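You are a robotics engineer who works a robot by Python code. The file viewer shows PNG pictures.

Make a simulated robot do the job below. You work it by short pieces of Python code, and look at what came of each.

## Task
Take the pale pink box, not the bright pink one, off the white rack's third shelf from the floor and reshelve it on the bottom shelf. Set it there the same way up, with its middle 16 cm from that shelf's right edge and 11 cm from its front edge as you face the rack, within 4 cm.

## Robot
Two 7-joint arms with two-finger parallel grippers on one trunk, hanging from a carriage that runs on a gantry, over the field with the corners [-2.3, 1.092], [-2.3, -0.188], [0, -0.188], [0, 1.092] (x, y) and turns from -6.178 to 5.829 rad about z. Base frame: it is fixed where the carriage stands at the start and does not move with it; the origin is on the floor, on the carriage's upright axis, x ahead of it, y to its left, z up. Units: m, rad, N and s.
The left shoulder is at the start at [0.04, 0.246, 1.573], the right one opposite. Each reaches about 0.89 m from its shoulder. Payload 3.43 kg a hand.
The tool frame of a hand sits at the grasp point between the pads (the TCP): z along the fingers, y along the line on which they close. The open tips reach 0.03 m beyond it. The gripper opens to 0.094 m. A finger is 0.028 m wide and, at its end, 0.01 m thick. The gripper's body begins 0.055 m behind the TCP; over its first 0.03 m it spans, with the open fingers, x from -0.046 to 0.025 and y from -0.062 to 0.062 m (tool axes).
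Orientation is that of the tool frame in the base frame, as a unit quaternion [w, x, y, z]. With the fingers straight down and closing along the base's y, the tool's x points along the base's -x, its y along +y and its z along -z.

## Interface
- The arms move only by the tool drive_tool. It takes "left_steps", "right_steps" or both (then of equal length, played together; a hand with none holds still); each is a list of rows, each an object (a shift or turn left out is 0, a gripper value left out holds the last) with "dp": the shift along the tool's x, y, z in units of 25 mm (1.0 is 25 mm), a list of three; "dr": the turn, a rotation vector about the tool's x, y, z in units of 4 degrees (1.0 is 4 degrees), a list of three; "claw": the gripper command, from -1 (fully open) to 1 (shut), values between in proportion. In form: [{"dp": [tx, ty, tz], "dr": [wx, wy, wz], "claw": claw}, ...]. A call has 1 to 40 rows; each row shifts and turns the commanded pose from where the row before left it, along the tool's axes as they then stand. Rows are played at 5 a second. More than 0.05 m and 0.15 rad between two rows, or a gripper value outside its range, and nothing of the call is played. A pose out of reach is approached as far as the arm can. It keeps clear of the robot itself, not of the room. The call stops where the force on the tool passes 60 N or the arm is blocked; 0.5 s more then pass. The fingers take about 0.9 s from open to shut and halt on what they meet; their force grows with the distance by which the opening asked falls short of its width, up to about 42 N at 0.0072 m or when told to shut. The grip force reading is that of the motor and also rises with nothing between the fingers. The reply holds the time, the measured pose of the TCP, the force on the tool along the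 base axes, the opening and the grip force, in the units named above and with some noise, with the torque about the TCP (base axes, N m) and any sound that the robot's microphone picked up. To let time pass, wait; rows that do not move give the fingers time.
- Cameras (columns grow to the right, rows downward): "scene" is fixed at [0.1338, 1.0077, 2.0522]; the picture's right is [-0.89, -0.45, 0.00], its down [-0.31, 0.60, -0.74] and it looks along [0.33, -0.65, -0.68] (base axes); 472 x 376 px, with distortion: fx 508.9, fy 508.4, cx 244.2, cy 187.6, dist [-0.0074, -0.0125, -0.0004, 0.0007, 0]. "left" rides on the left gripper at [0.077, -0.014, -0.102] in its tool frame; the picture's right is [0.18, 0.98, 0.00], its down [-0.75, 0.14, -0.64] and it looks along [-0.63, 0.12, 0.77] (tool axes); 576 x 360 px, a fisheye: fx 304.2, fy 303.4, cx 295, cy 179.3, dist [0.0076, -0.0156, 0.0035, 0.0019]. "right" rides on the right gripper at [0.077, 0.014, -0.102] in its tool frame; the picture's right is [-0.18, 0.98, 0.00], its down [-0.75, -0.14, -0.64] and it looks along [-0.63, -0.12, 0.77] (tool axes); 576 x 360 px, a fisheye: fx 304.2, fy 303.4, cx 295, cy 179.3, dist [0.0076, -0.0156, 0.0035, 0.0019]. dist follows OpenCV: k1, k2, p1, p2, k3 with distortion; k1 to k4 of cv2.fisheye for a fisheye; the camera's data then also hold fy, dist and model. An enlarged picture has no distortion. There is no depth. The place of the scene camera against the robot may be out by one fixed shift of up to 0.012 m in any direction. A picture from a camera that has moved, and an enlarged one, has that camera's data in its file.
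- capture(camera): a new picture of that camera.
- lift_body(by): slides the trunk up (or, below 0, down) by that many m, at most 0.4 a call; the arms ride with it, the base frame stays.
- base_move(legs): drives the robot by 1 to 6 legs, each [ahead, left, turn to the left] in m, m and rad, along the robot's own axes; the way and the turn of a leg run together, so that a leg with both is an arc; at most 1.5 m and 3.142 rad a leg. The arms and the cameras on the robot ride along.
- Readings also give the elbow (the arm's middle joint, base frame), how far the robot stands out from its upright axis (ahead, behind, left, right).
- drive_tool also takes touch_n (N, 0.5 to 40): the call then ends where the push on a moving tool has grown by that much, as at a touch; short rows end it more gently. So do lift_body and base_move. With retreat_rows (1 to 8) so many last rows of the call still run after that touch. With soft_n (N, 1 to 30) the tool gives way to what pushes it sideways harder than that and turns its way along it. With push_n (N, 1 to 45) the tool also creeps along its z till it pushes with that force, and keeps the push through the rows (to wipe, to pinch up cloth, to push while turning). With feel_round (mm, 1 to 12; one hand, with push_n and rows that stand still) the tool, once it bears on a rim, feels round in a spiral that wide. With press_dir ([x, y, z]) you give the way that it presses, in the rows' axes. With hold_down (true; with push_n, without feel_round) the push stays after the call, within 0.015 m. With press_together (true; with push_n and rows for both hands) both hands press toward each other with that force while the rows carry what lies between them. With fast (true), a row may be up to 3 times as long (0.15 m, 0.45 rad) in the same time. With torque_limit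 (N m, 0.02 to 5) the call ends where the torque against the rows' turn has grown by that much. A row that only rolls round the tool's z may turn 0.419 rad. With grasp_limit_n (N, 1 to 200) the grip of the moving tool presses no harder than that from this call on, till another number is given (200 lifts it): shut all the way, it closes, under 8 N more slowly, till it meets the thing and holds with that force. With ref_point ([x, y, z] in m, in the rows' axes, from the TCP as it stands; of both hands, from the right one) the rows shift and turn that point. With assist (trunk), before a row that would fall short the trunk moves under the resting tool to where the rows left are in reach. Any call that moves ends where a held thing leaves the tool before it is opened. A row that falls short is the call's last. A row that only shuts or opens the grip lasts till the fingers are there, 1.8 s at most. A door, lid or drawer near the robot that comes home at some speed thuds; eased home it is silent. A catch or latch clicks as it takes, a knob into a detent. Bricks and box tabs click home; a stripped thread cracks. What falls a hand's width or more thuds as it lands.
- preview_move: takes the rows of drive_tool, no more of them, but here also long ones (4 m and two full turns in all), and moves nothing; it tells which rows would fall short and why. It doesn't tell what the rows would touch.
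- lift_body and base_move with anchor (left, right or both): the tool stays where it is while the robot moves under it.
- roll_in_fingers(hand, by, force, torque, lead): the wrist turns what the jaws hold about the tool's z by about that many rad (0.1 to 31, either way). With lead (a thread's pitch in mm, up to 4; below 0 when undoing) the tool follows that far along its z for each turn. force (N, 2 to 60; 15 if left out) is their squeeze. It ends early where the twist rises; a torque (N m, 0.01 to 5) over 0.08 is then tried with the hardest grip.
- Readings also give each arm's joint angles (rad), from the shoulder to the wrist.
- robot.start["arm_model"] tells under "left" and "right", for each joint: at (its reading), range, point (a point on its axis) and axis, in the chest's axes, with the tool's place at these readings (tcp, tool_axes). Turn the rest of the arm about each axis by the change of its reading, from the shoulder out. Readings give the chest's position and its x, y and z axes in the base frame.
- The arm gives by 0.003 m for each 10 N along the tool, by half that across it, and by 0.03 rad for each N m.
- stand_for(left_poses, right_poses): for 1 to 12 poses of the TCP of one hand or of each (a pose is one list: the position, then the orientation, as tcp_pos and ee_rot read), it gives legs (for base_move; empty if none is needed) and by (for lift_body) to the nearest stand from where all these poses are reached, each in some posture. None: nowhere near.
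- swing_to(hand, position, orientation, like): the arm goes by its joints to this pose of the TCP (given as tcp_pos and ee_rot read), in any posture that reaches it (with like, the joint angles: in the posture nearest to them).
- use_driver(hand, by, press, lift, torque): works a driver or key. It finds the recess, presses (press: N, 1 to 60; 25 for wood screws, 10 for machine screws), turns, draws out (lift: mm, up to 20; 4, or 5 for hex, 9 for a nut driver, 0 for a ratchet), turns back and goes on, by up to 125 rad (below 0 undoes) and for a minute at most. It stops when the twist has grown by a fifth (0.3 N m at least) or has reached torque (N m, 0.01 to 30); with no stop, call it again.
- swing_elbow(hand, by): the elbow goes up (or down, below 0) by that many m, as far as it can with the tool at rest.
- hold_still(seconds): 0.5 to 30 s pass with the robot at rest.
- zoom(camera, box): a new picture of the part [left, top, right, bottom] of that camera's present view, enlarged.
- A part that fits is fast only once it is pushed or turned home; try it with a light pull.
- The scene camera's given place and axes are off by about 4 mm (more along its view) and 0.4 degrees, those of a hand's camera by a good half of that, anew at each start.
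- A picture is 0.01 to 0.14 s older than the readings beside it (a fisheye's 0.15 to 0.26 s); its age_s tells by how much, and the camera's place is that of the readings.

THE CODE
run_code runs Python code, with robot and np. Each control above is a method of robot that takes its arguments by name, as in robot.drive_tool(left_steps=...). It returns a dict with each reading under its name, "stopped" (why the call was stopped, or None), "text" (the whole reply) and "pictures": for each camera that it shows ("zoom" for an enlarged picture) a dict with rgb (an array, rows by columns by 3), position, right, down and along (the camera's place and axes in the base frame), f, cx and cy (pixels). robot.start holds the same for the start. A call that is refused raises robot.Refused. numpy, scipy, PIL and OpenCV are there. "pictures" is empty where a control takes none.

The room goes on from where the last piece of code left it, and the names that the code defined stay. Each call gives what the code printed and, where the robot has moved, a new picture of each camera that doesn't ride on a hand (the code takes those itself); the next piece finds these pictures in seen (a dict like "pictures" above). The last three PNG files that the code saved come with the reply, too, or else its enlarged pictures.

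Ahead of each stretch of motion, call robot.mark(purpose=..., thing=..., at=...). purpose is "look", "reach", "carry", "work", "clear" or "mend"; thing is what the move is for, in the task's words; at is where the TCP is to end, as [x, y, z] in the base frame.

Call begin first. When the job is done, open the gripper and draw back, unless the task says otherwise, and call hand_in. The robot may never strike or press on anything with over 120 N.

Request:
begin()

```text
The code runs in /workdir/runs/start0.
t: 0.0
left_tcp_pos: [0.3665, 0.2835, 1.5525]
left_ee_rot: [0.0, 0.0, 1.0, 0.0]
left_ft_force: [0.7, -0.1, 0.7]
left_torque: [0.03, 0.03, 0.02]
left_finger_gap: 0.0938
left_grasp_force: 0.0
left_joint angles: [-0.22, 2.391, 0.686, 2.152, -1.302, 0.826, 2.658]
left_elbow: [0.1195, 0.4642, 1.8212]
right_tcp_pos: [0.4962, -0.1058, 0.9987]
right_ee_rot: [0.0, 0.0, 1.0, 0.001]
right_ft_force: [-0.6, 0.2, 0.3]
right_torque: [-0.01, 0.0, 0.0]
right_finger_gap: 0.0939
right_grasp_force: 0.1
right_joint angles: [0.271, -0.058, -0.272, 1.199, -0.202, -1.475, 0.482]
right_elbow: [0.1592, -0.2173, 1.2531]
trunk travel left (down, up): [-0.726, 0.055]
robot x, y, heading: [0.0012, 0.0025, 0.003]
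stands out: [0.549, 0.094, 0.544, 0.307]
chest position: [-0.0005, -0.0002, 1.5722]
chest axes: [[1.0, 0.0, 0.0], [0.0, 1.0, 0.0], [0.0, 0.0, 1.0]]
at 0 s; pictures: scene
```

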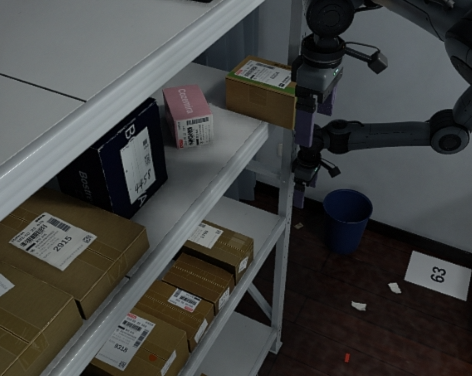

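```python
import numpy as np, cv2
from PIL import Image
s=robot.start
print(s.keys())
print(s['text'])
print(s['arm_model'])
for k,v in s['pictures'].items():
    print(k,{a:b for a,b in v.items() if a!='rgb'})
L=robot.capture(camera='left'); R=robot.capture(camera='right')
for n,c in (('left',L),('right',R)):
    p=c['pictures'][n]
    print({a:b for a,b in p.items() if a!='rgb'})
    Image.fromarray(p['rgb']).resize((1152,720),Image.LANCZOS).save(n+'.png')
Image.fromarray(s['pictures']['scene']['rgb']).resize((472*3,376*3),Image.LANCZOS).save('scene.png')
```

```text
dict_keys(['stopped', 'text', 't', 'left_tcp_pos', 'left_ee_rot', 'left_ft_force', 'left_torque', 'left_finger_gap', 'left_grasp_force', 'left_joint angles', 'left_elbow', 'right_tcp_pos', 'right_ee_rot', 'right_ft_force', 'right_torque', 'right_finger_gap', 'right_grasp_force', 'right_joint angles', 'right_elbow', 'trunk travel left (down, up)', 'robot x, y, heading', 'stands out', 'chest position', 'chest axes', 'pictures', 'arm_model'])
t: 0.0
left_tcp_pos: [0.3665, 0.2835, 1.5525]
left_ee_rot: [0.0, 0.0, 1.0, 0.0]
left_ft_force: [0.7, -0.1, 0.7]
left_torque: [0.03, 0.03, 0.02]
left_finger_gap: 0.0938
left_grasp_force: 0.0
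left_joint angles: [-0.22, 2.391, 0.686, 2.152, -1.302, 0.826, 2.658]
left_elbow: [0.1195, 0.4642, 1.8212]
right_tcp_pos: [0.4962, -0.1058, 0.9987]
right_ee_rot: [0.0, 0.0, 1.0, 0.001]
right_ft_force: [-0.6, 0.2, 0.3]
right_torque: [-0.01, 0.0, 0.0]
right_finger_gap: 0.0939
right_grasp_force: 0.1
right_joint angles: [0.271, -0.058, -0.272, 1.199, -0.202, -1.475, 0.482]
right_elbow: [0.1592, -0.2173, 1.2531]
trunk travel left (down, up): [-0.726, 0.055]
robot x, y, heading: [0.0012, 0.0025, 0.003]
stands out: [0.549, 0.094, 0.544, 0.307]
chest position: [-0.0005, -0.0002, 1.5722]
chest axes: [[1.0, 0.0, 0.0], [0.0, 1.0, 0.0], [0.0, 0.0, 1.0]]
{'left': {'at': [-0.21956, 2.3911, 0.68609, 2.15182, -1.30149, 0.82606, 2.65744], 'range': [[-1.15192, 2.96706], [-0.40143, 2.56563], [-2.56563, 2.56563], [0.03491, 2.51327], [-1.46608, 1.46608], [-2.00713, 2.00713], [-3.00197, 3.00197]], 'point': [[0.04, 0.1732, 0.0], [0.04, 0.2462, 0.0], [0.0562, 0.3155, 0.0726], [0.1205, 0.4628, 0.2498], [0.3154, 0.2571, 0.2218], [0.3663, 0.2839, 0.1688], [0.3663, 0.2839, 0.1138]], 'axis': [[0.0, -1.0, 0.0], [0.976, 0.0, -0.2177], [-0.1592, -0.682, -0.7138], [0.5034, 0.5658, -0.653], [-0.5993, -0.3158, -0.7356], [-0.466, 0.8848, -0.0001], [-0.0006, -0.0001, 1.0]], 'slides': [False, False, False, False, False, False, False], 'tcp': [0.3664, 0.2839, -0.0212], 'tool_axes': [[-1.0, -0.0007, -0.0006], [-0.0007, 1.0, 0.0001], [0.0006, 0.0001, -1.0]]}, 'right': {'at': [0.27122, -0.05725, -0.27297, 1.19991, -0.20316, -1.47445, 0.48084], 'range': [[-1.15192, 2.96706], [-0.40143, 2.56563], [-2.56563, 2.56563], [0.03491, 2.51327], [-1.46608, 1.46608], [-2.00713, 2.00713], [-3.00197, 3.00197]], 'point': [[0.04, -0.1732, 0.0], [0.04, -0.2462, 0.0], [0.0672, -0.2404, -0.0977], [0.1595, -0.2184, -0.3173], [0.4279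, -0.1428, -0.3752], [0.4969, -0.1069, -0.3827], [0.4969, -0.1069, -0.4377]], 'axis': [[0.0, -1.0, 0.0], [-0.9634, 0.0, -0.2679], [0.2674, 0.0573, -0.9619], [0.2746, -0.9614, 0.0191], [-0.0855, -0.0442, -0.9954], [0.4622, -0.8868, -0.0003], [-0.0003, 0.0002, -1.0]], 'slides': [False, False, False, False, False, False, False], 'tcp': [0.4968, -0.1068, -0.5727], 'tool_axes': [[-1.0, 0.0004, 0.0003], [0.0004, 1.0, 0.0002], [-0.0003, 0.0002, -1.0]]}}
scene {'position': array([0.1338, 1.0077, 2.0522]), 'right': array([-0.8907, -0.4547,  0.    ]), 'down': array([-0.3082,  0.6039, -0.7351]), 'along': array([ 0.3342, -0.6547, -0.678 ]), 'f': 508.9, 'cx': 244.2, 'cy': 187.6, 'fy': 508.4, 'dist': array([-0.0074, -0.0125, -0.0004,  0.0007,  0.    ]), 'model': 'radial', 'age_s': 0.092}
right {'position': array([ 0.4208, -0.0943,  1.1019]), 'right': array([ 1.832e-01,  9.830e-01, -7.000e-04]), 'down': array([ 0.754 , -0.1401,  0.6418]), 'along': array([ 0.6308, -0.1181, -0.7669]), 'f': 304.2, 'cx': 295.0, 'cy': 179.3, 'fy': 303.4, 'dist': array([ 0.0076, -0.0156,  0.0035,  0.0019]), 'model': 'fisheye', 'age_s': 0.239}
left {'position': array([0.2895, 0.2701, 1.6519]), 'right': array([-1.850e-01,  9.827e-01, -4.000e-04]), 'down': array([0.7529, 0.1419, 0.6425]), 'along': array([ 0.6315,  0.1186, -0.7662]), 'f': 304.2, 'cx': 295.0, 'cy': 179.3, 'fy': 303.4, 'dist': array([ 0.0076, -0.0156,  0.0035,  0.0019]), 'model': 'fisheye', 'age_s': 0.196}
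{'position': array([0.2895, 0.2701, 1.6519]), 'right': array([-1.850e-01,  9.827e-01, -4.000e-04]), 'down': array([0.7529, 0.1419, 0.6425]), 'along': array([ 0.6315,  0.1186, -0.7662]), 'f': 304.2, 'cx': 295.0, 'cy': 179.3, 'fy': 303.4, 'dist': array([ 0.0076, -0.0156,  0.0035,  0.0019]), 'model': 'fisheye', 'age_s': 0.196}
{'position': array([ 0.4208, -0.0943,  1.1019]), 'right': array([ 1.832e-01,  9.830e-01, -7.000e-04]), 'down': array([ 0.754 , -0.1401,  0.6418]), 'along': array([ 0.6308, -0.1181, -0.7669]), 'f': 304.2, 'cx': 295.0, 'cy': 179.3, 'fy': 303.4, 'dist': array([ 0.0076, -0.0156,  0.0035,  0.0019]), 'model': 'fisheye', 'age_s': 0.239}
at 0 s; pictures: left.png, right.png, scene.png
```

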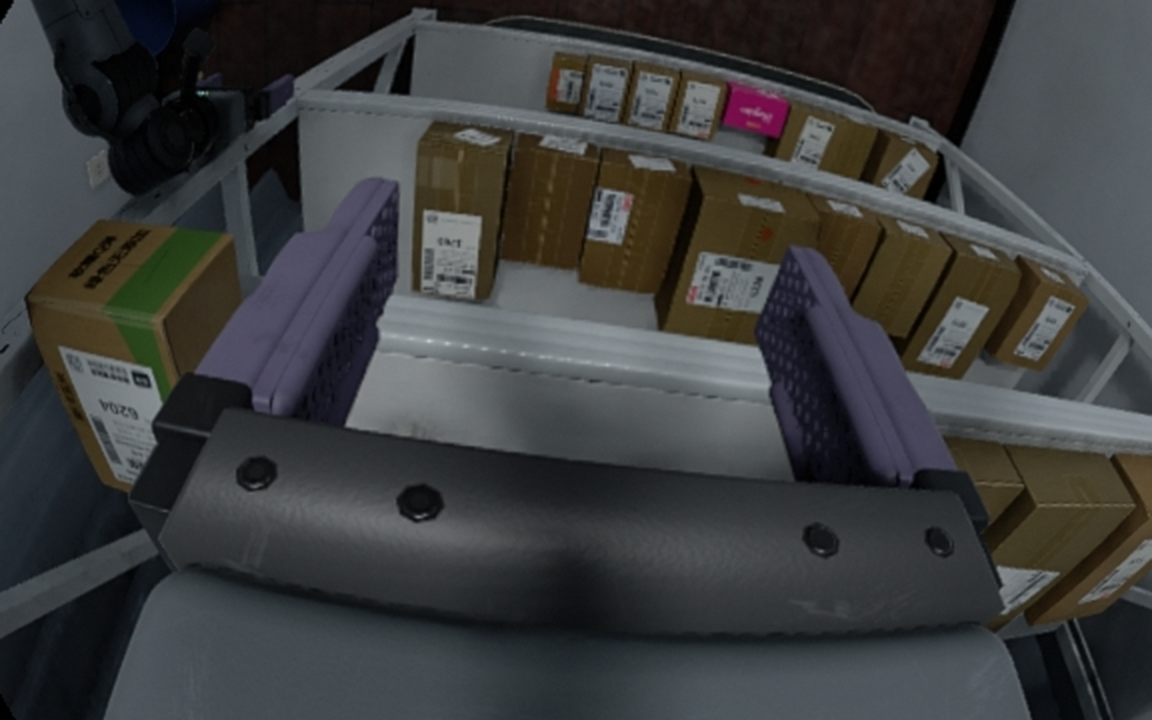

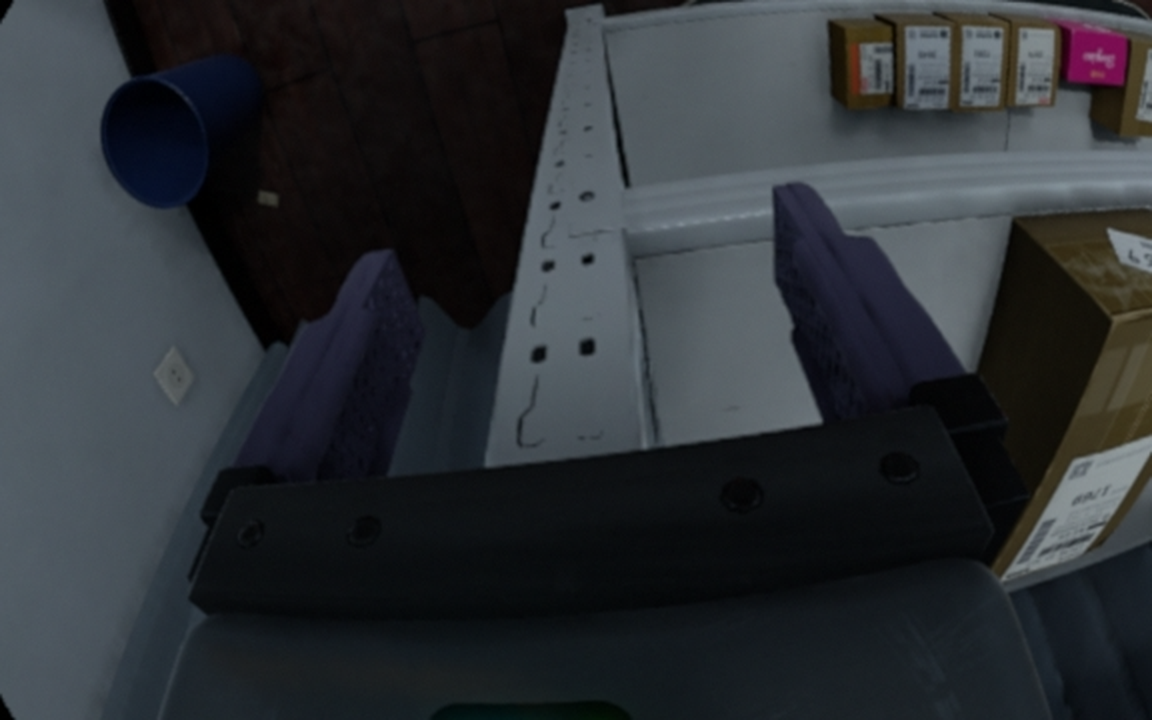

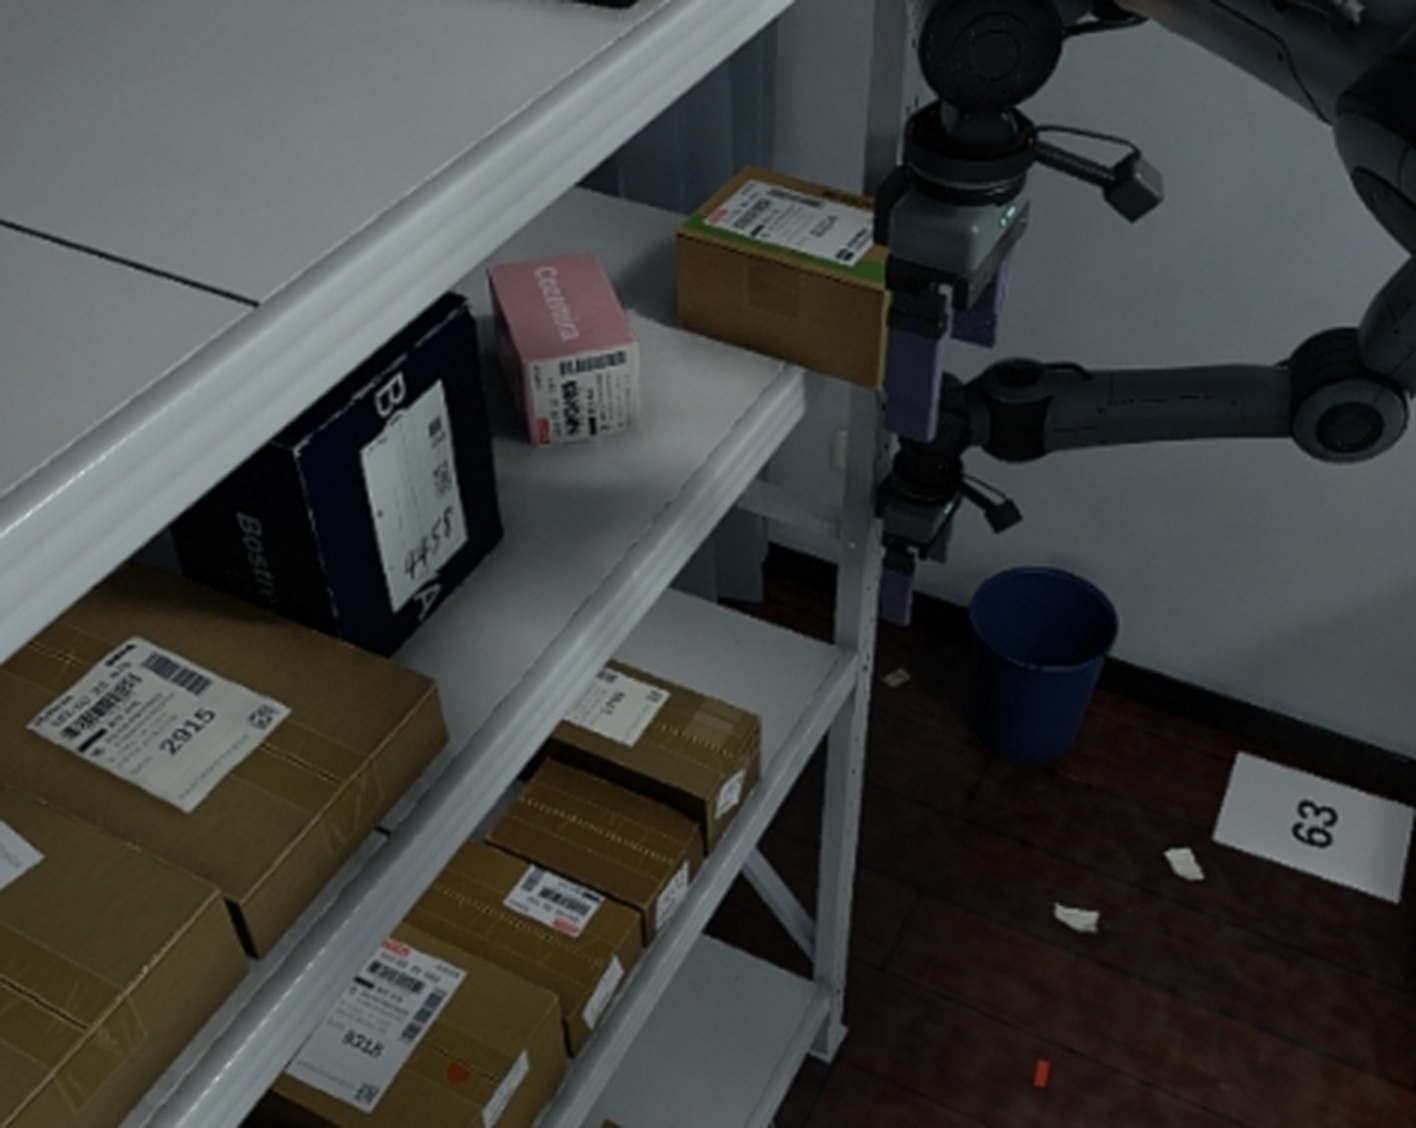

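```python
from scipy.spatial.transform import Rotation as Rot
def ray(p,u,v):
    K=np.array([[p['f'],0,p['cx']],[0,p.get('fy',p['f']),p['cy']],[0,0,1.]])
    pt=np.array([[[u,v]]],float)
    m=p.get('model')
    if m=='fisheye':
        xd=(u-p['cx'])/p['f']; yd=(v-p['cy'])/p['fy']; td=np.hypot(xd,yd); k=p['dist']; t=td
        for i in range(30):
            t=t-(t*(1+k[0]*t**2+k[1]*t**4+k[2]*t**6+k[3]*t**8)-td)/(1+3*k[0]*t**2+5*k[1]*t**4+7*k[2]*t**6+9*k[3]*t**8)
        c=np.array([np.sin(t)*xd/max(td,1e-9),np.sin(t)*yd/max(td,1e-9),np.cos(t)])
    else:
        d=p.get('dist')
        q=cv2.undistortPoints(pt,K,np.array(d,float) if d is not None else None)[0,0]
        c=np.array([q[0],q[1],1.])
    d=c[0]*p['right']+c[1]*p['down']+c[2]*p['along']
    return np.array(p['position']),d/np.linalg.norm(d)
def proj(p,X):
    X=np.atleast_2d(X)-p['position']
    c=np.stack([X@p['right'],X@p['down'],X@p['along']],1)
    K=np.array([[p['f'],0,p['cx']],[0,p.get('fy',p['f']),p['cy']],[0,0,1.]])
    if p.get('model')=='fisheye':
        r=np.hypot(c[:,0],c[:,1]); t=np.arctan2(r,c[:,2]); k=p['dist']
        td=t*(1+k[0]*t**2+k[1]*t**4+k[2]*t**6+k[3]*t**8)
        return np.stack([p['cx']+p['f']*td*c[:,0]/r,p['cy']+p['fy']*td*c[:,1]/r],1)
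    d=p.get('dist')
    return cv2.projectPoints(c,np.zeros(3),np.zeros(3),K,np.array(d,float) if d is not None else None)[0][:,0]
def tri(*rays):
    A=np.zeros((3,3));b=np.zeros(3)
    for o,d in rays:
        M=np.eye(3)-np.outer(d,d);A+=M;b+=M@o
    X=np.linalg.solve(A,b)
    return X,[float(np.linalg.norm(np.cross(X-o,d))) for o,d in rays]
def onpl(r,ax,val):
    o,d=r; return o+d*(val-o[ax])/d[ax]
S0=s['pictures']['scene'];L0=L['pictures']['left'];R0=R['pictures']['right']
def zoom(cam,box,name=None,gain=1.0):
    z=robot.zoom(camera=cam,box=box)['pictures']['zoom']
    if name: Image.fromarray(np.clip(z['rgb'].astype(float)*gain,0,255).astype(np.uint8)).save(name)
    return z
Z1=zoom('scene',[145,70,235,160],'z1.png',1.4)
print({a:(b if a!='rgb' else b.shape) for a,b in Z1.items()})
Z2=zoom('scene',[200,276,300,376],'z2.png',1.8)
Z3=zoom('scene',[215,160,315,260],'z3.png',1.8)
```

```text
{'position': array([0.1338, 1.0077, 2.0522]), 'right': array([-0.8907, -0.4547,  0.    ]), 'down': array([-0.3082,  0.6039, -0.7351]), 'along': array([ 0.3342, -0.6547, -0.678 ]), 'f': 2122.1, 'cx': 462.2, 'cy': 491.3, 'age_s': 0.092, 'rgb': (376, 472, 3)}
at 0 s; pictures: z1.png, z2.png, z3.png
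```

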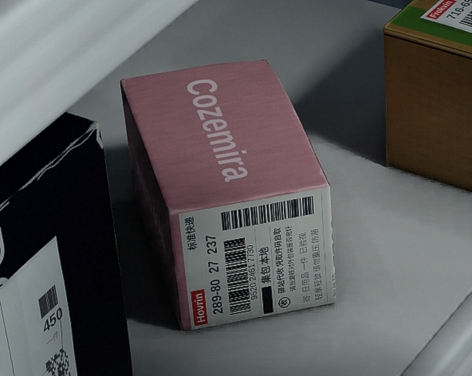

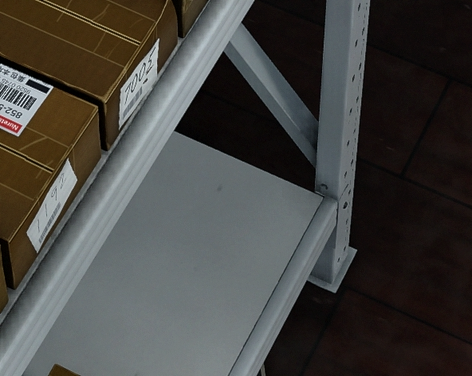

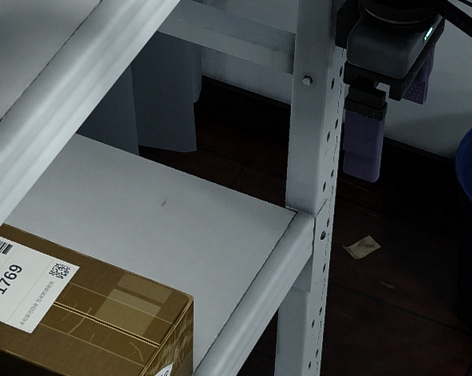

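```python
ZR1=zoom('right',[265,0,365,62],'z1.png',1.8)
ZR2=zoom('right',[265,80,365,142],'z2.png',1.8)
ZL1=zoom('left',[130,0,250,75],'z3.png',1.8)
print(ZR1['rgb'].shape,{a:(b if a!='rgb' else b.shape) for a,b in ZR1.items()})
```

```text
(576, 576, 3) {'position': array([ 0.4208, -0.0943,  1.1019]), 'right': array([ 1.832e-01,  9.830e-01, -7.000e-04]), 'down': array([ 0.754 , -0.1401,  0.6418]), 'along': array([ 0.6308, -0.1181, -0.7669]), 'f': 1520.3, 'cx': 170.3, 'cy': 1117.8, 'age_s': 0.239, 'rgb': (576, 576, 3)}
at 0 s; pictures: z1.png, z2.png, z3.png
```

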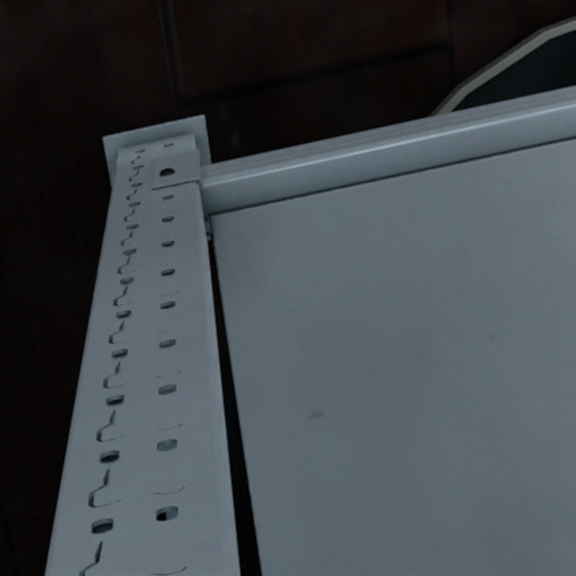

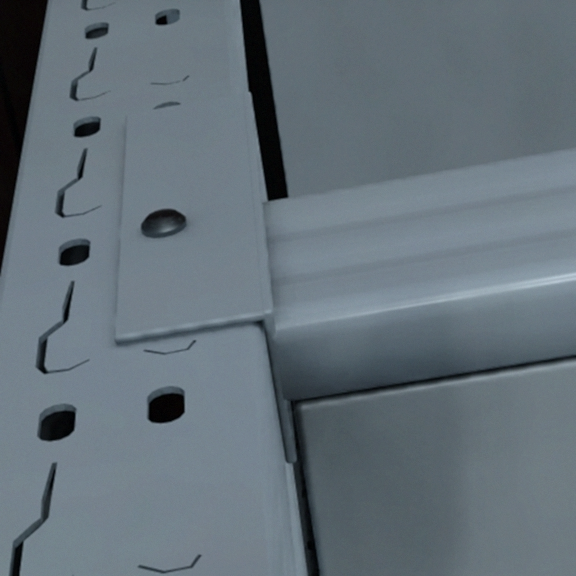

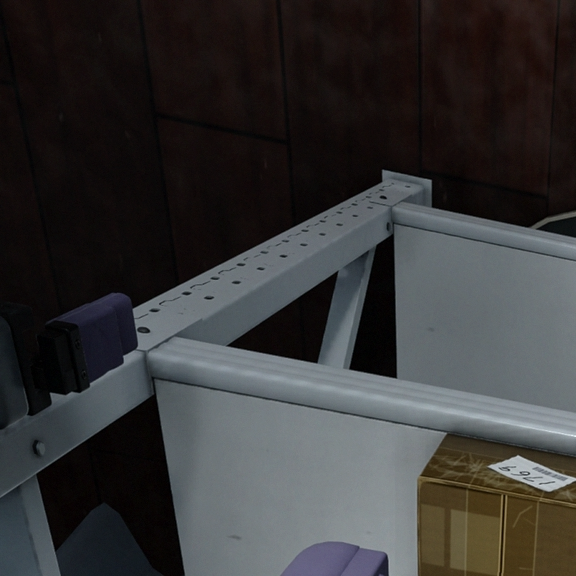

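```python
np.set_printoptions(precision=4,suppress=True)
def T(name,*obs):
    X,e=tri(*[ray(p,u,v) for p,u,v in obs]); print(name,X,np.round(e,4)); return X
c1=T('sh1 corner',(Z2,323,197),(ZR1,211,215),(ZL1,394,223))
T('rivet1',(Z2,345.5,205),(ZR1,167,172),(ZL1,383,198))
T('smudge1',(Z2,220,187),(ZR1,316,414),(ZL1,430,329))
c2=T('sh2 corner',(Z3,298,211),(ZR2,297,403),(ZL1,154,379))
T('rivet2',(Z3,323,235),(ZR2,163,223),(ZL1,144,330))
T('smudge2',(Z3,164,202),(ZL1,235,538),(R0,365,204))
T('foot FR',(Z2,356,249),(ZR1,103,136),(ZL1,383,170))
T('foot FL',(Z2,335,292),(ZR1,205,115),(ZL1,432,179))
Z4=zoom('scene',[210,45,320,155],'z1.png',1.6)
ZL2=zoom('left',[0,90,160,250],'z2.png',1.8)
ZL3=zoom('left',[180,100,400,240],'z3.png',1.5)
```

```text
sh1 corner [ 0.5724 -0.1035  0.1452] [0.0103 0.0053 0.0058]
rivet1 [ 0.5531 -0.1245  0.1125] [0.011  0.005  0.0068]
smudge1 [ 0.6817 -0.059   0.1524] [0.0115 0.0061 0.0058]
sh2 corner [ 0.5685 -0.0998  0.8423] [0.0111 0.0058 0.0053]
rivet2 [ 0.5511 -0.1217  0.7978] [0.0103 0.0058 0.0049]
smudge2 [ 0.6777 -0.0563  0.8445] [0.0114 0.0051 0.0064]
foot FR [ 0.5485 -0.1649 -0.0434] [0.01   0.0042 0.0061]
foot FL [ 0.5473 -0.0994 -0.0396] [0.0103 0.0058 0.005 ]
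at 0 s; pictures: z1.png, z2.png, z3.png
```

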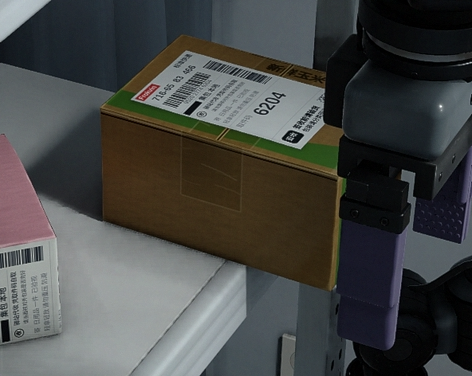

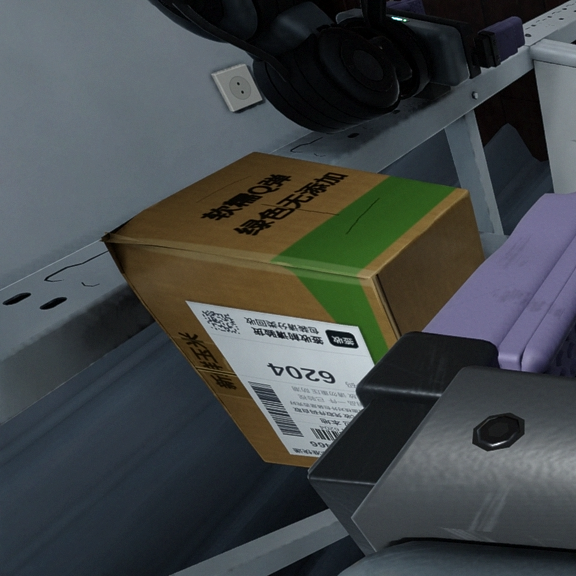

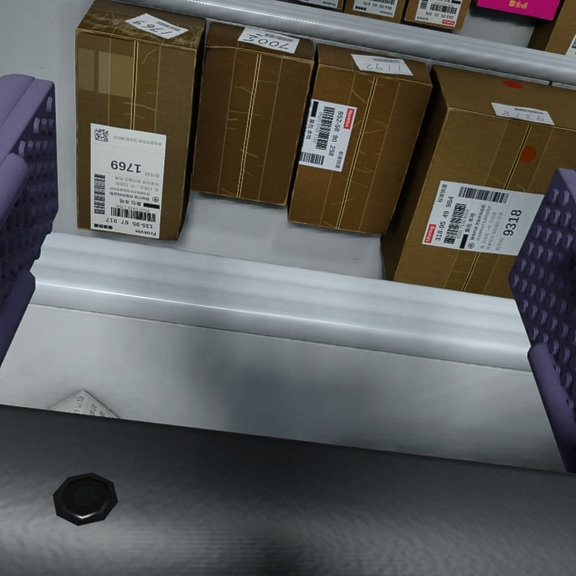

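```python
Z5=zoom('scene',[150,210,265,325],None)
Z6=zoom('scene',[280,70,355,150],None)
Z7=zoom('scene',[275,160,335,215],None)
def sv(z,name,g=1.6,k=2):
    im=Image.fromarray(np.clip(z['rgb'].astype(float)*g,0,255).astype(np.uint8)); im.resize((im.width*k,im.height*k),Image.LANCZOS).save(name)
def ov(z,name,segs=[],pts=[],g=1.6,k=2):
    im=np.clip(z['rgb'].astype(float)*g,0,255).astype(np.uint8); im=cv2.resize(im,None,fx=k,fy=k,interpolation=cv2.INTER_CUBIC)
    for a,b in segs:
        P=proj(z,np.linspace(a,b,20)); P=np.clip((P+0.5)*k-0.5,-1e4,1e4)
        cv2.polylines(im,[np.round(P*16).astype(np.int32)],False,(0,255,0),1,cv2.LINE_AA,4)
    for a in pts:
        P=(proj(z,a)[0]+0.5)*k-0.5; cv2.circle(im,tuple(np.round(np.clip(P,-1e4,1e4)).astype(int).tolist()),3,(255,0,0),1)
    Image.fromarray(im).save(name)
def boxsegs(c,R,h):
    import itertools
    V={s:np.array(c)+R@(np.array(s)*h) for s in itertools.product((-1,1),repeat=3)}
    return [(V[a],V[b]) for a in V for b in V if a<b and sum(x!=y for x,y in zip(a,b))==1]
def fing(tcp):
    return sum([boxsegs(np.array(tcp)+[0,sg*0.052,0],np.eye(3),np.array([.014,.005,.03])) for sg in(-1,1)],[])
sv(Z5,'z1.png'); ov(Z6,'z2.png',fing([0.3665,0.2835,1.5525]),g=2.5); ov(Z7,'z3.png',fing([0.4962,-0.1058,0.9987]),g=2.5)
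```

```text
at 0 s; pictures: z1.png, z2.png, z3.png
```

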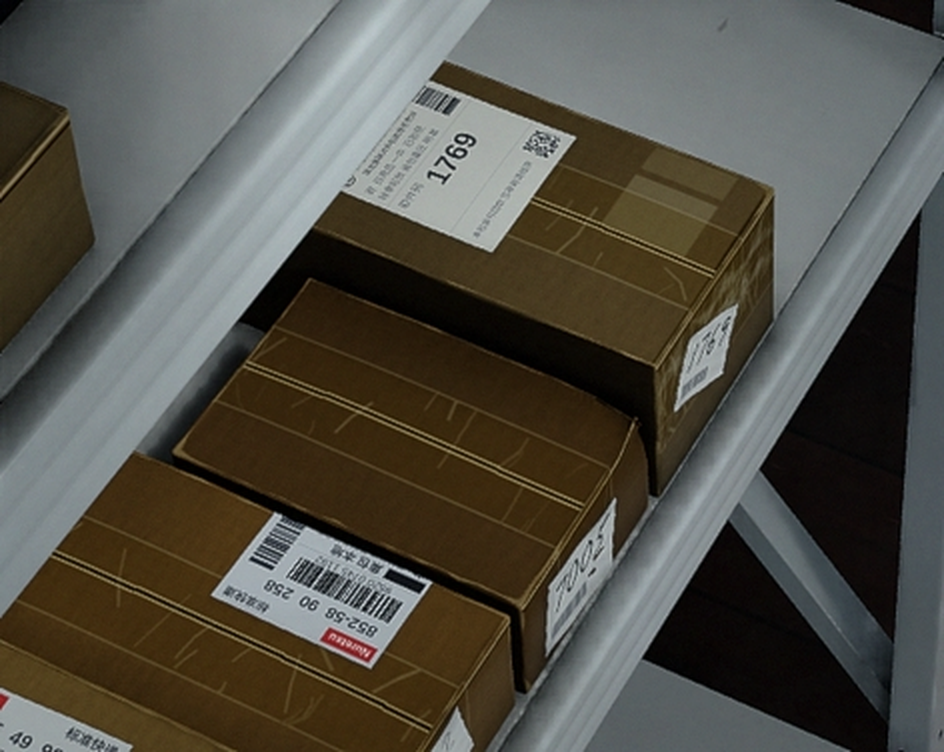

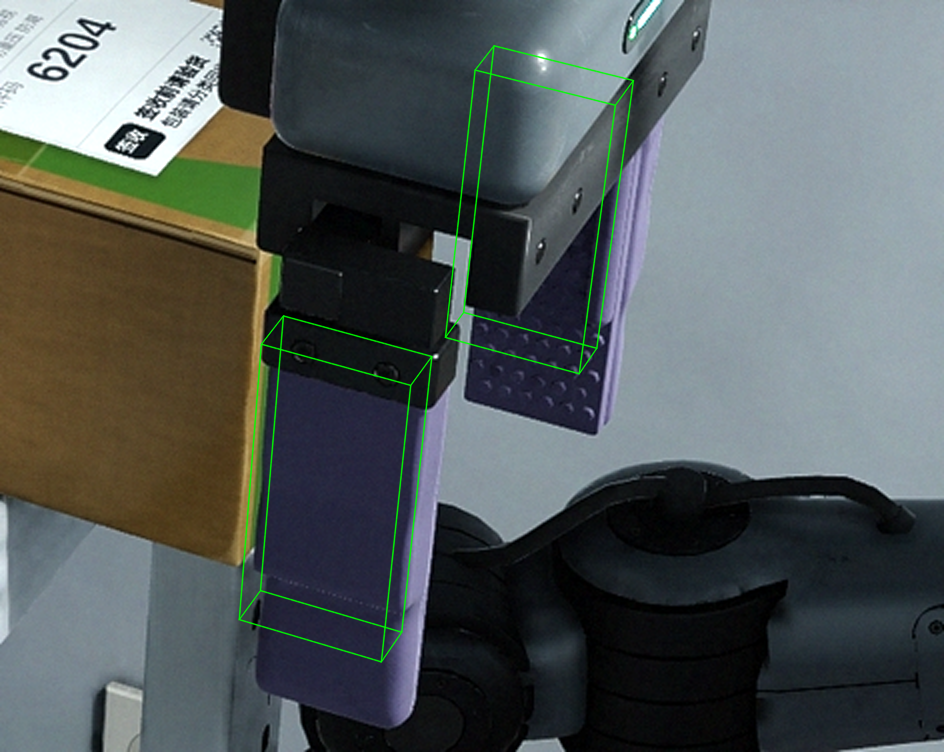

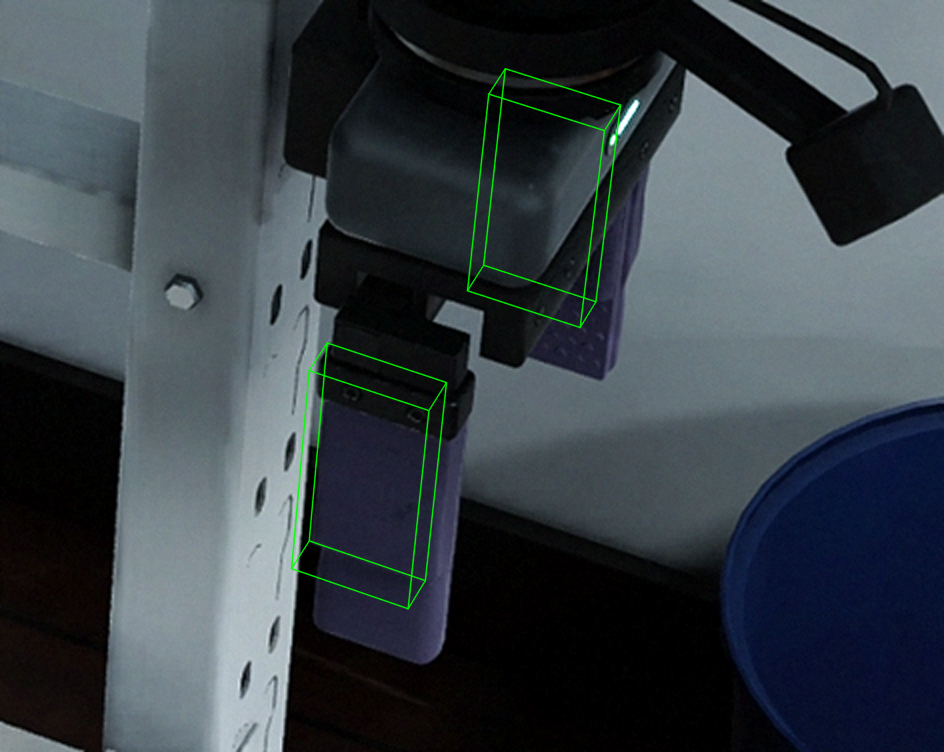

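```python
from scipy.optimize import least_squares
def cid(p):
    for i,q in enumerate((S0,L0,R0)):
        if np.allclose(p['position'],q['position'],atol=1e-3): return i
def corr(p,x):
    q=dict(p); Rm=Rot.from_rotvec(x[3:6]).as_matrix()
    q['position']=p['position']+x[:3]
    for a in('right','down','along'): q[a]=Rm@p[a]
    return q
h=lambda u:(u+0.5)/2-0.5
PT={'c1':[(Z2,323,197),(ZR1,211,215),(ZL1,394,223)],
'r1':[(Z2,345.5,205),(ZR1,167,172),(ZL1,383,198)],
's1':[(Z2,220,187),(ZR1,316,414),(ZL1,430,329)],
'c2':[(Z3,298,211),(ZR2,297,403),(ZL1,154,379)],
'r2':[(Z3,323,235),(ZR2,163,223),(ZL1,144,330)],
's2':[(Z3,164,202),(ZL1,235,538)],
'f1':[(Z2,356,249),(ZR1,103,136),(ZL1,383,170)],
'f2':[(Z2,335,292),(ZR1,205,115),(ZL1,432,179)],
'a':[(Z5,h(576),h(136)),(ZL3,90,123)],'b':[(Z5,h(493),h(252)),(ZL3,166,134)],
'c':[(Z5,h(372),h(669)),(ZL3,357,107)],'d':[(Z5,h(212),h(596)),(ZL3,341,172)],
'e':[(Z5,h(309),h(279)),(ZL3,190,190)],'f':[(Z5,h(174),h(455)),(ZL3,286,206)],
'g_lab':[(Z6,h(157),h(175)),(ZL2,357,326)],'g_tbr':[(Z4,184,35),(ZL2,265,461)],'g_lab2':[(Z4,186,51),(ZL2,290,455)],
'g_tfl':[(Z6,h(262),h(255)),(ZL2,374,277)],'g_bfl':[(Z6,h(238),h(566)),(ZL2,467,189)],
'pink':[(Z1,335,302),(ZL3,82,390)]}
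KN=[((Z6,h(465),h(398)),[0.3805,0.2365,1.5225]),((Z6,h(598),h(435)),[0.3525,0.2365,1.5225]),((Z7,h(603),h(380)),[0.4822,-0.1528,0.9687]),
((Z6,h(256),h(686)),[0.3805,0.3405,1.5225]),((Z6,h(400),h(729)),[0.3525,0.3405,1.5225]),((Z7,h(313),h(625)),[0.5102,-0.0488,0.9687]),((Z7,h(430),h(666)),[0.4822,-0.0488,0.9687])]
names=list(PT)
RAYS={n:[(cid(p),)+ray(p,u,v) for p,u,v in PT[n]] for n in names}
KR=[((cid(o[0]),)+ray(*o),np.array(X)) for o,X in KN]
def res(x):
    C=x[:18].reshape(3,6);P=dict(zip(names,x[18:].reshape(-1,3)));r=[]
    Rs=[Rot.from_rotvec(c[3:]).as_matrix() for c in C]
    def e(i,o,d,X,sg):
        v=X-o-C[i,:3]; return np.cross(v/np.linalg.norm(v),Rs[i]@d)/sg
    for n in names:
        for i,o,d in RAYS[n]: r+=list(e(i,o,d,P[n],0.0007 if i==0 else 0.0015))
    for (i,o,d),X in KR: r+=list(e(i,o,d,X,0.0012))
    r+=list(C[0,:3]/0.009)+list(C[0,3:]/0.006)
    for i in(1,2): r+=list(C[i,:3]/0.0025)+list(C[i,3:]/0.004)
    r+=list((P['c1']-P['c2'])[:2]/0.002)+list((P['r1']-P['r2'])[:2]/0.001)+[(P['f1'][2]-0.003)/0.003,(P['f2'][2]-0.003)/0.003,(P['c1'][2]-P['s1'][2])/.002,(P['c2'][2]-P['s2'][2])/.002]
    return np.array(r)
x0=np.r_[np.zeros(18),np.concatenate([tri(*[(o,d) for i,o,d in RAYS[n]])[0] for n in names])]
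sol=least_squares(res,x0,loss='soft_l1'); C=sol.x[:18].reshape(3,6); print(C,sol.cost)
P=dict(zip(names,sol.x[18:].reshape(-1,3)))
for n in names: print(n,P[n])
print(np.round(res(sol.x),1))
sv(Z1,'z1.png',g=2.2,k=3)
```

```text
[[ 0.0039 -0.006   0.0063 -0.002  -0.002   0.0029]
 [ 0.0016 -0.      0.0001  0.0008  0.0031 -0.0027]
 [-0.0005  0.0025  0.0002  0.0029  0.0042  0.0004]] 6.422927054728585
c1 [ 0.5669 -0.0961  0.1805]
r1 [ 0.5479 -0.1165  0.1486]
s1 [ 0.6753 -0.0539  0.1807]
c2 [ 0.5663 -0.0968  0.8546]
r2 [ 0.5479 -0.1166  0.8147]
s2 [ 0.6756 -0.0539  0.8544]
f1 [ 0.5425 -0.1541  0.0022]
f2 [ 0.5421 -0.0912  0.0023]
a [0.662  0.1194 0.9448]
b [0.6607 0.1964 0.9447]
c [0.6078 0.388  0.9166]
d [0.6848 0.388  0.9166]
e [0.7414 0.2246 0.9127]
f [0.7391 0.3353 0.9162]
g_lab [0.5217 0.056  1.435 ]
g_tbr [ 0.6625 -0.0488  1.4357]
g_lab2 [ 0.6501 -0.0275  1.4366]
g_tfl [0.4854 0.076  1.4346]
g_bfl [0.4862 0.0729 1.34  ]
pink [0.6303 0.1992 1.3395]
[ 0.3 -0.   0.1  0.1 -0.2  0.  -0.1 -0.  -0.   0.   0.4 -0.2  0.3 -0.1
  0.  -0.1 -0.5  0.1 -0.1  0.1 -0.1  0.2  0.   0.1 -0.2 -0.2 -0.  -0.3
  0.3 -0.4 -0.   0.1 -0.   0.2 -0.7  0.4  0.   0.1 -0.1 -0.1 -0.  -0.
  0.1 -0.1  0.   0.2  0.2 -0.1 -0.2 -0.2  0.   0.3 -0.2  0.2 -0.4  0.3
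 -0.1  0.2 -0.1  0.1  0.2  0.1 -0.  -0.3 -0.4 -0.   0.1  0.4 -0.1 -0.1
 -0.2  0.1  0.   0.2 -0.  -0.2 -0.4  0.2  0.1  0.6 -0.  -0.1 -0.2  0.1
 -0.   0.3  0.   0.   0.2 -0.1  0.  -0.2 -0.  -0.1 -0.2  0.1  0.   0.3
  0.   0.1  0.3 -0.1 -0.  -0.4 -0.  -0.2 -0.1  0.1  0.1  0.1 -0.   0.
  0.   0.  -0.  -0.  -0.   0.5  0.2  0.  -0.3 -0.3 -0.1  0.3  0.2 -0.1
 -0.2 -0.2  0.  -0.2 -0.3  0.2  0.1  0.3 -0.1 -0.2 -0.2  0.1  0.1  0.2
  0.  -0.   0.2 -0.3  0.   0.1 -0.1 -0.9 -0.3  0.1  0.4  0.1  0.1  0.4
  0.2 -0.1 -0.6 -0.3  0.1 -0.5 -0.3  0.1  0.4 -0.7  0.7 -0.3 -0.3  0.5
  0.6 -0.   0.1  0.2  0.8 -0.7 -0.2  1.   0.1  0.7  1.1  0.1  0.3  0.4
 -0.   0.1 -0.3 -0.2 -0.1  0.1]
at 0 s; pictures: z1.png
```

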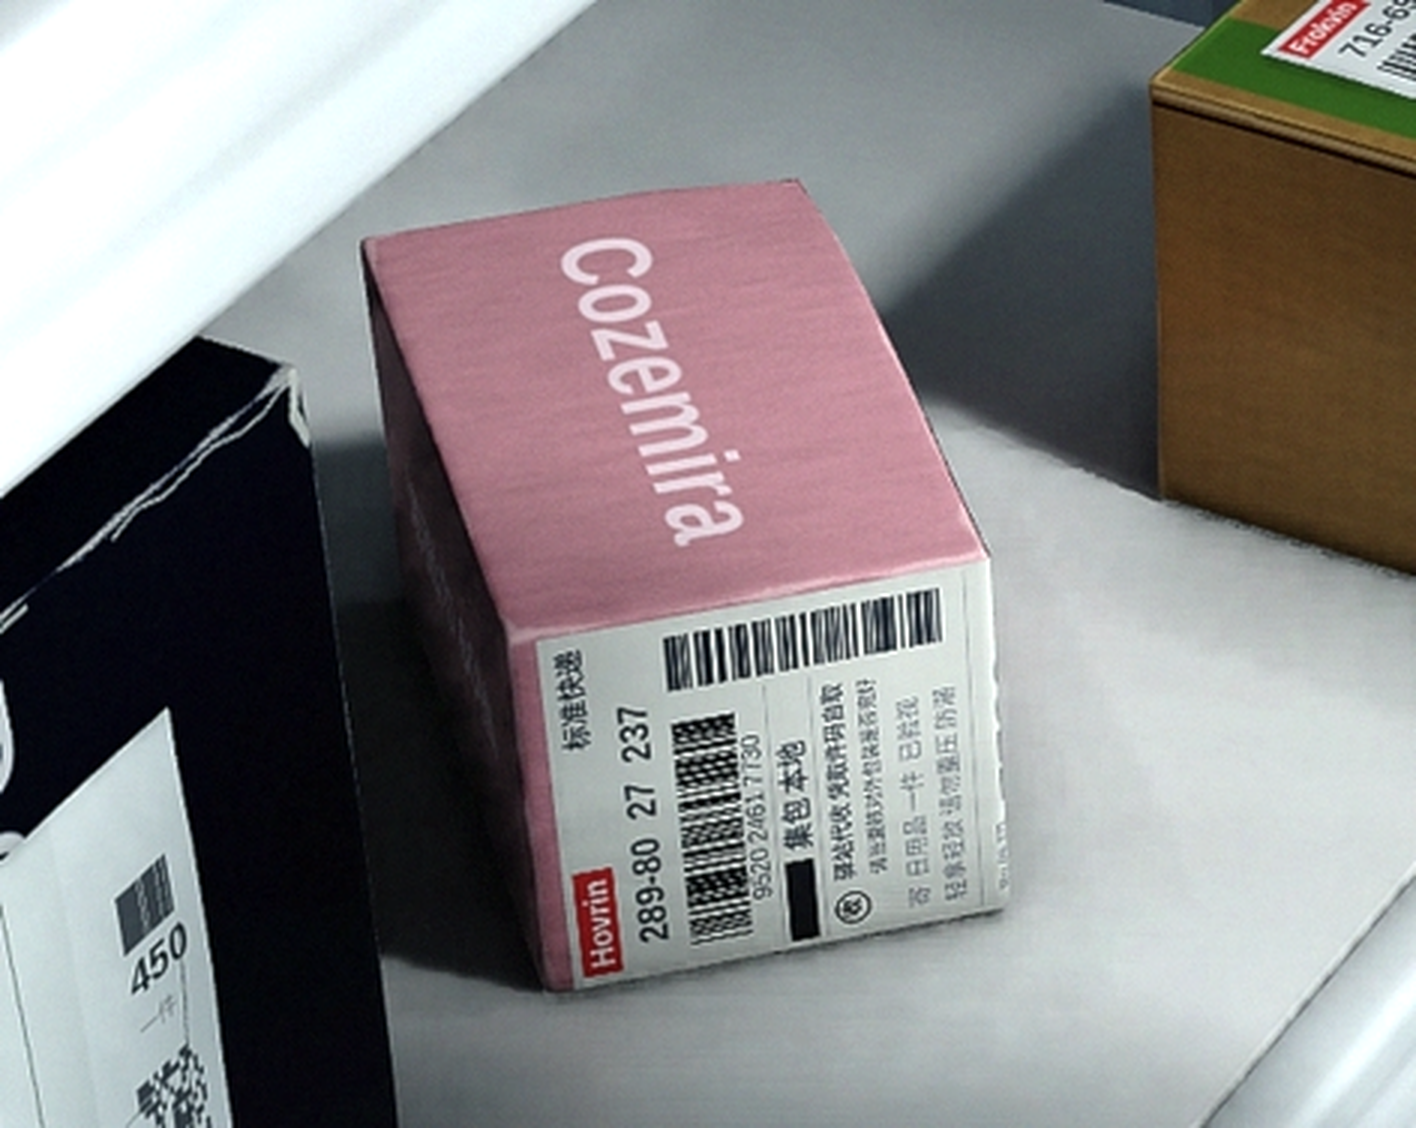

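```python
cc=lambda p:corr(p,C[cid(p)])
Z1c=cc(Z1);S0c=cc(S0);L0c=cc(L0);R0c=cc(R0)
t3=lambda u:(u+0.5)/3-0.5
zs=1.3395
obs=[((-1,-1,1),(990,557)),((-1,1,1),(507,640)),((1,1,1),(360,240)),((1,-1,1),(803,178)),((-1,-1,-1),(1007,908)),((-1,1,-1),(545,992)),((1,1,-1),(405,600))]
def rb(x):
    Rz=Rot.from_euler('z',x[2]).as_matrix();c=np.array([x[0],x[1],zs+x[5]/2])
    return np.concatenate([proj(Z1c,c+Rz@(np.array(s_)*x[3:6]/2))[0]-t3(np.array(uv)) for s_,uv in obs])
sb=least_squares(rb,[0.69,0.17,-0.9,0.12,0.07,0.07]);print(sb.x,np.degrees(sb.x[2]),np.round(sb.fun,1))
bx=sb.x;Rb=Rot.from_euler('z',bx[2]).as_matrix();cb=np.array([bx[0],bx[1],zs+bx[5]/2])
for s_ in((-1,-1),(-1,1),(1,1),(1,-1)): print(s_,cb+Rb@(np.array(s_+(-1,))*bx[3:6]/2))
def sp(u,v,ax,val): return onpl(ray(S0c,t3(u),t3(v)),ax,val)
print('navy bottom',sp(503,538,2,zs),sp(392,658,2,zs))
nb=sp(503,538,2,zs);print('navy top',sp(466,296,0,nb[0]),sp(297,445,0,nb[0]))
print('green back-left bottom',onpl(ray(cc(Z4),104,220),2,zs))
print('2915 bottom',sp(447,738,2,zs),sp(255,958,2,zs)); print('top',sp(436,682,0,sp(447,738,2,zs)[0]))
print('shelf3 panel edge',onpl(ray(Z1c,t3(1200),t3(1125)),2,zs),onpl(ray(Z1c,t3(1415),t3(875)),2,zs),sp(385,830,2,zs))
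print('shelf4 panel edge',sp(260,303,0,0.566),sp(660,10,0,0.566),'beam lower',sp(792,0,0,0.549),sp(0,662,0,0.549))
print('shelf 3 right edge',sp(580,187,2,zs))
# bottom shelf
for uv in((830,20),(878,18),(845,108),(893,106),(832,95)): print(uv,onpl(ray(R0c,h(uv[0]),h(uv[1])),2,0.18),onpl(ray(R0c,h(uv[0]),h(uv[1])),2,0.25))
ZR3=zoom('right',[380,0,480,70],None); sv(ZR3,'z1.png',g=1.8,k=2)
ZL4=zoom('left',[200,0,330,70],None); sv(ZL4,'z2.png',g=1.8,k=2)
Z8=zoom('scene',[272,0,472,160],None); sv(Z8,'z3.png',g=2.5,k=2)
```

```text
[ 0.7082  0.1824 -0.7877  0.1338  0.0863  0.0787] -45.13361383230862 [-0.9 -1.2 -0.2 -0.1  0.1  2.6  1.  -1.2 -0.4  0.2  0.8  1.5 -0.3 -1.8]
(-1, -1) [0.6304 0.1993 1.3395]
(-1, 1) [0.6916 0.2602 1.3395]
(1, 1) [0.786  0.1654 1.3395]
(1, -1) [0.7248 0.1045 1.3395]
navy bottom [0.6548 0.3556 1.3395] [0.6536 0.488  1.3395]
navy top [0.6548 0.3592 1.5426] [0.6548 0.5226 1.5396]
green back-left bottom [0.6696 0.0665 1.3395]
2915 bottom [0.5816 0.5284 1.3395] [0.5832 0.7068 1.3395]
top [0.5816 0.5285 1.3904]
shelf3 panel edge [0.5684 0.2384 1.3395] [0.5676 0.1557 1.3395] [0.5728 0.6037 1.3395]
shelf4 panel edge [0.566  0.606  1.7054] [0.566  0.2613 1.7036] beam lower [0.549  0.1202 1.6612] [0.549  0.7837 1.6599]
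shelf 3 right edge [ 0.8705 -0.1016  1.3395]
(830, 20) [0.5823 0.2475 0.18  ] [0.57   0.2218 0.25  ]
(878, 18) [0.5811 0.3297 0.18  ] [0.5689 0.2977 0.25  ]
(845, 108) [0.7306 0.2677 0.18  ] [0.707  0.2404 0.25  ]
(893, 106) [0.7321 0.3557 0.18  ] [0.7084 0.3217 0.25  ]
(832, 95) [0.7067 0.2453 0.18  ] [0.6849 0.2197 0.25  ]
at 0 s; pictures: z1.png, z2.png, z3.png
```

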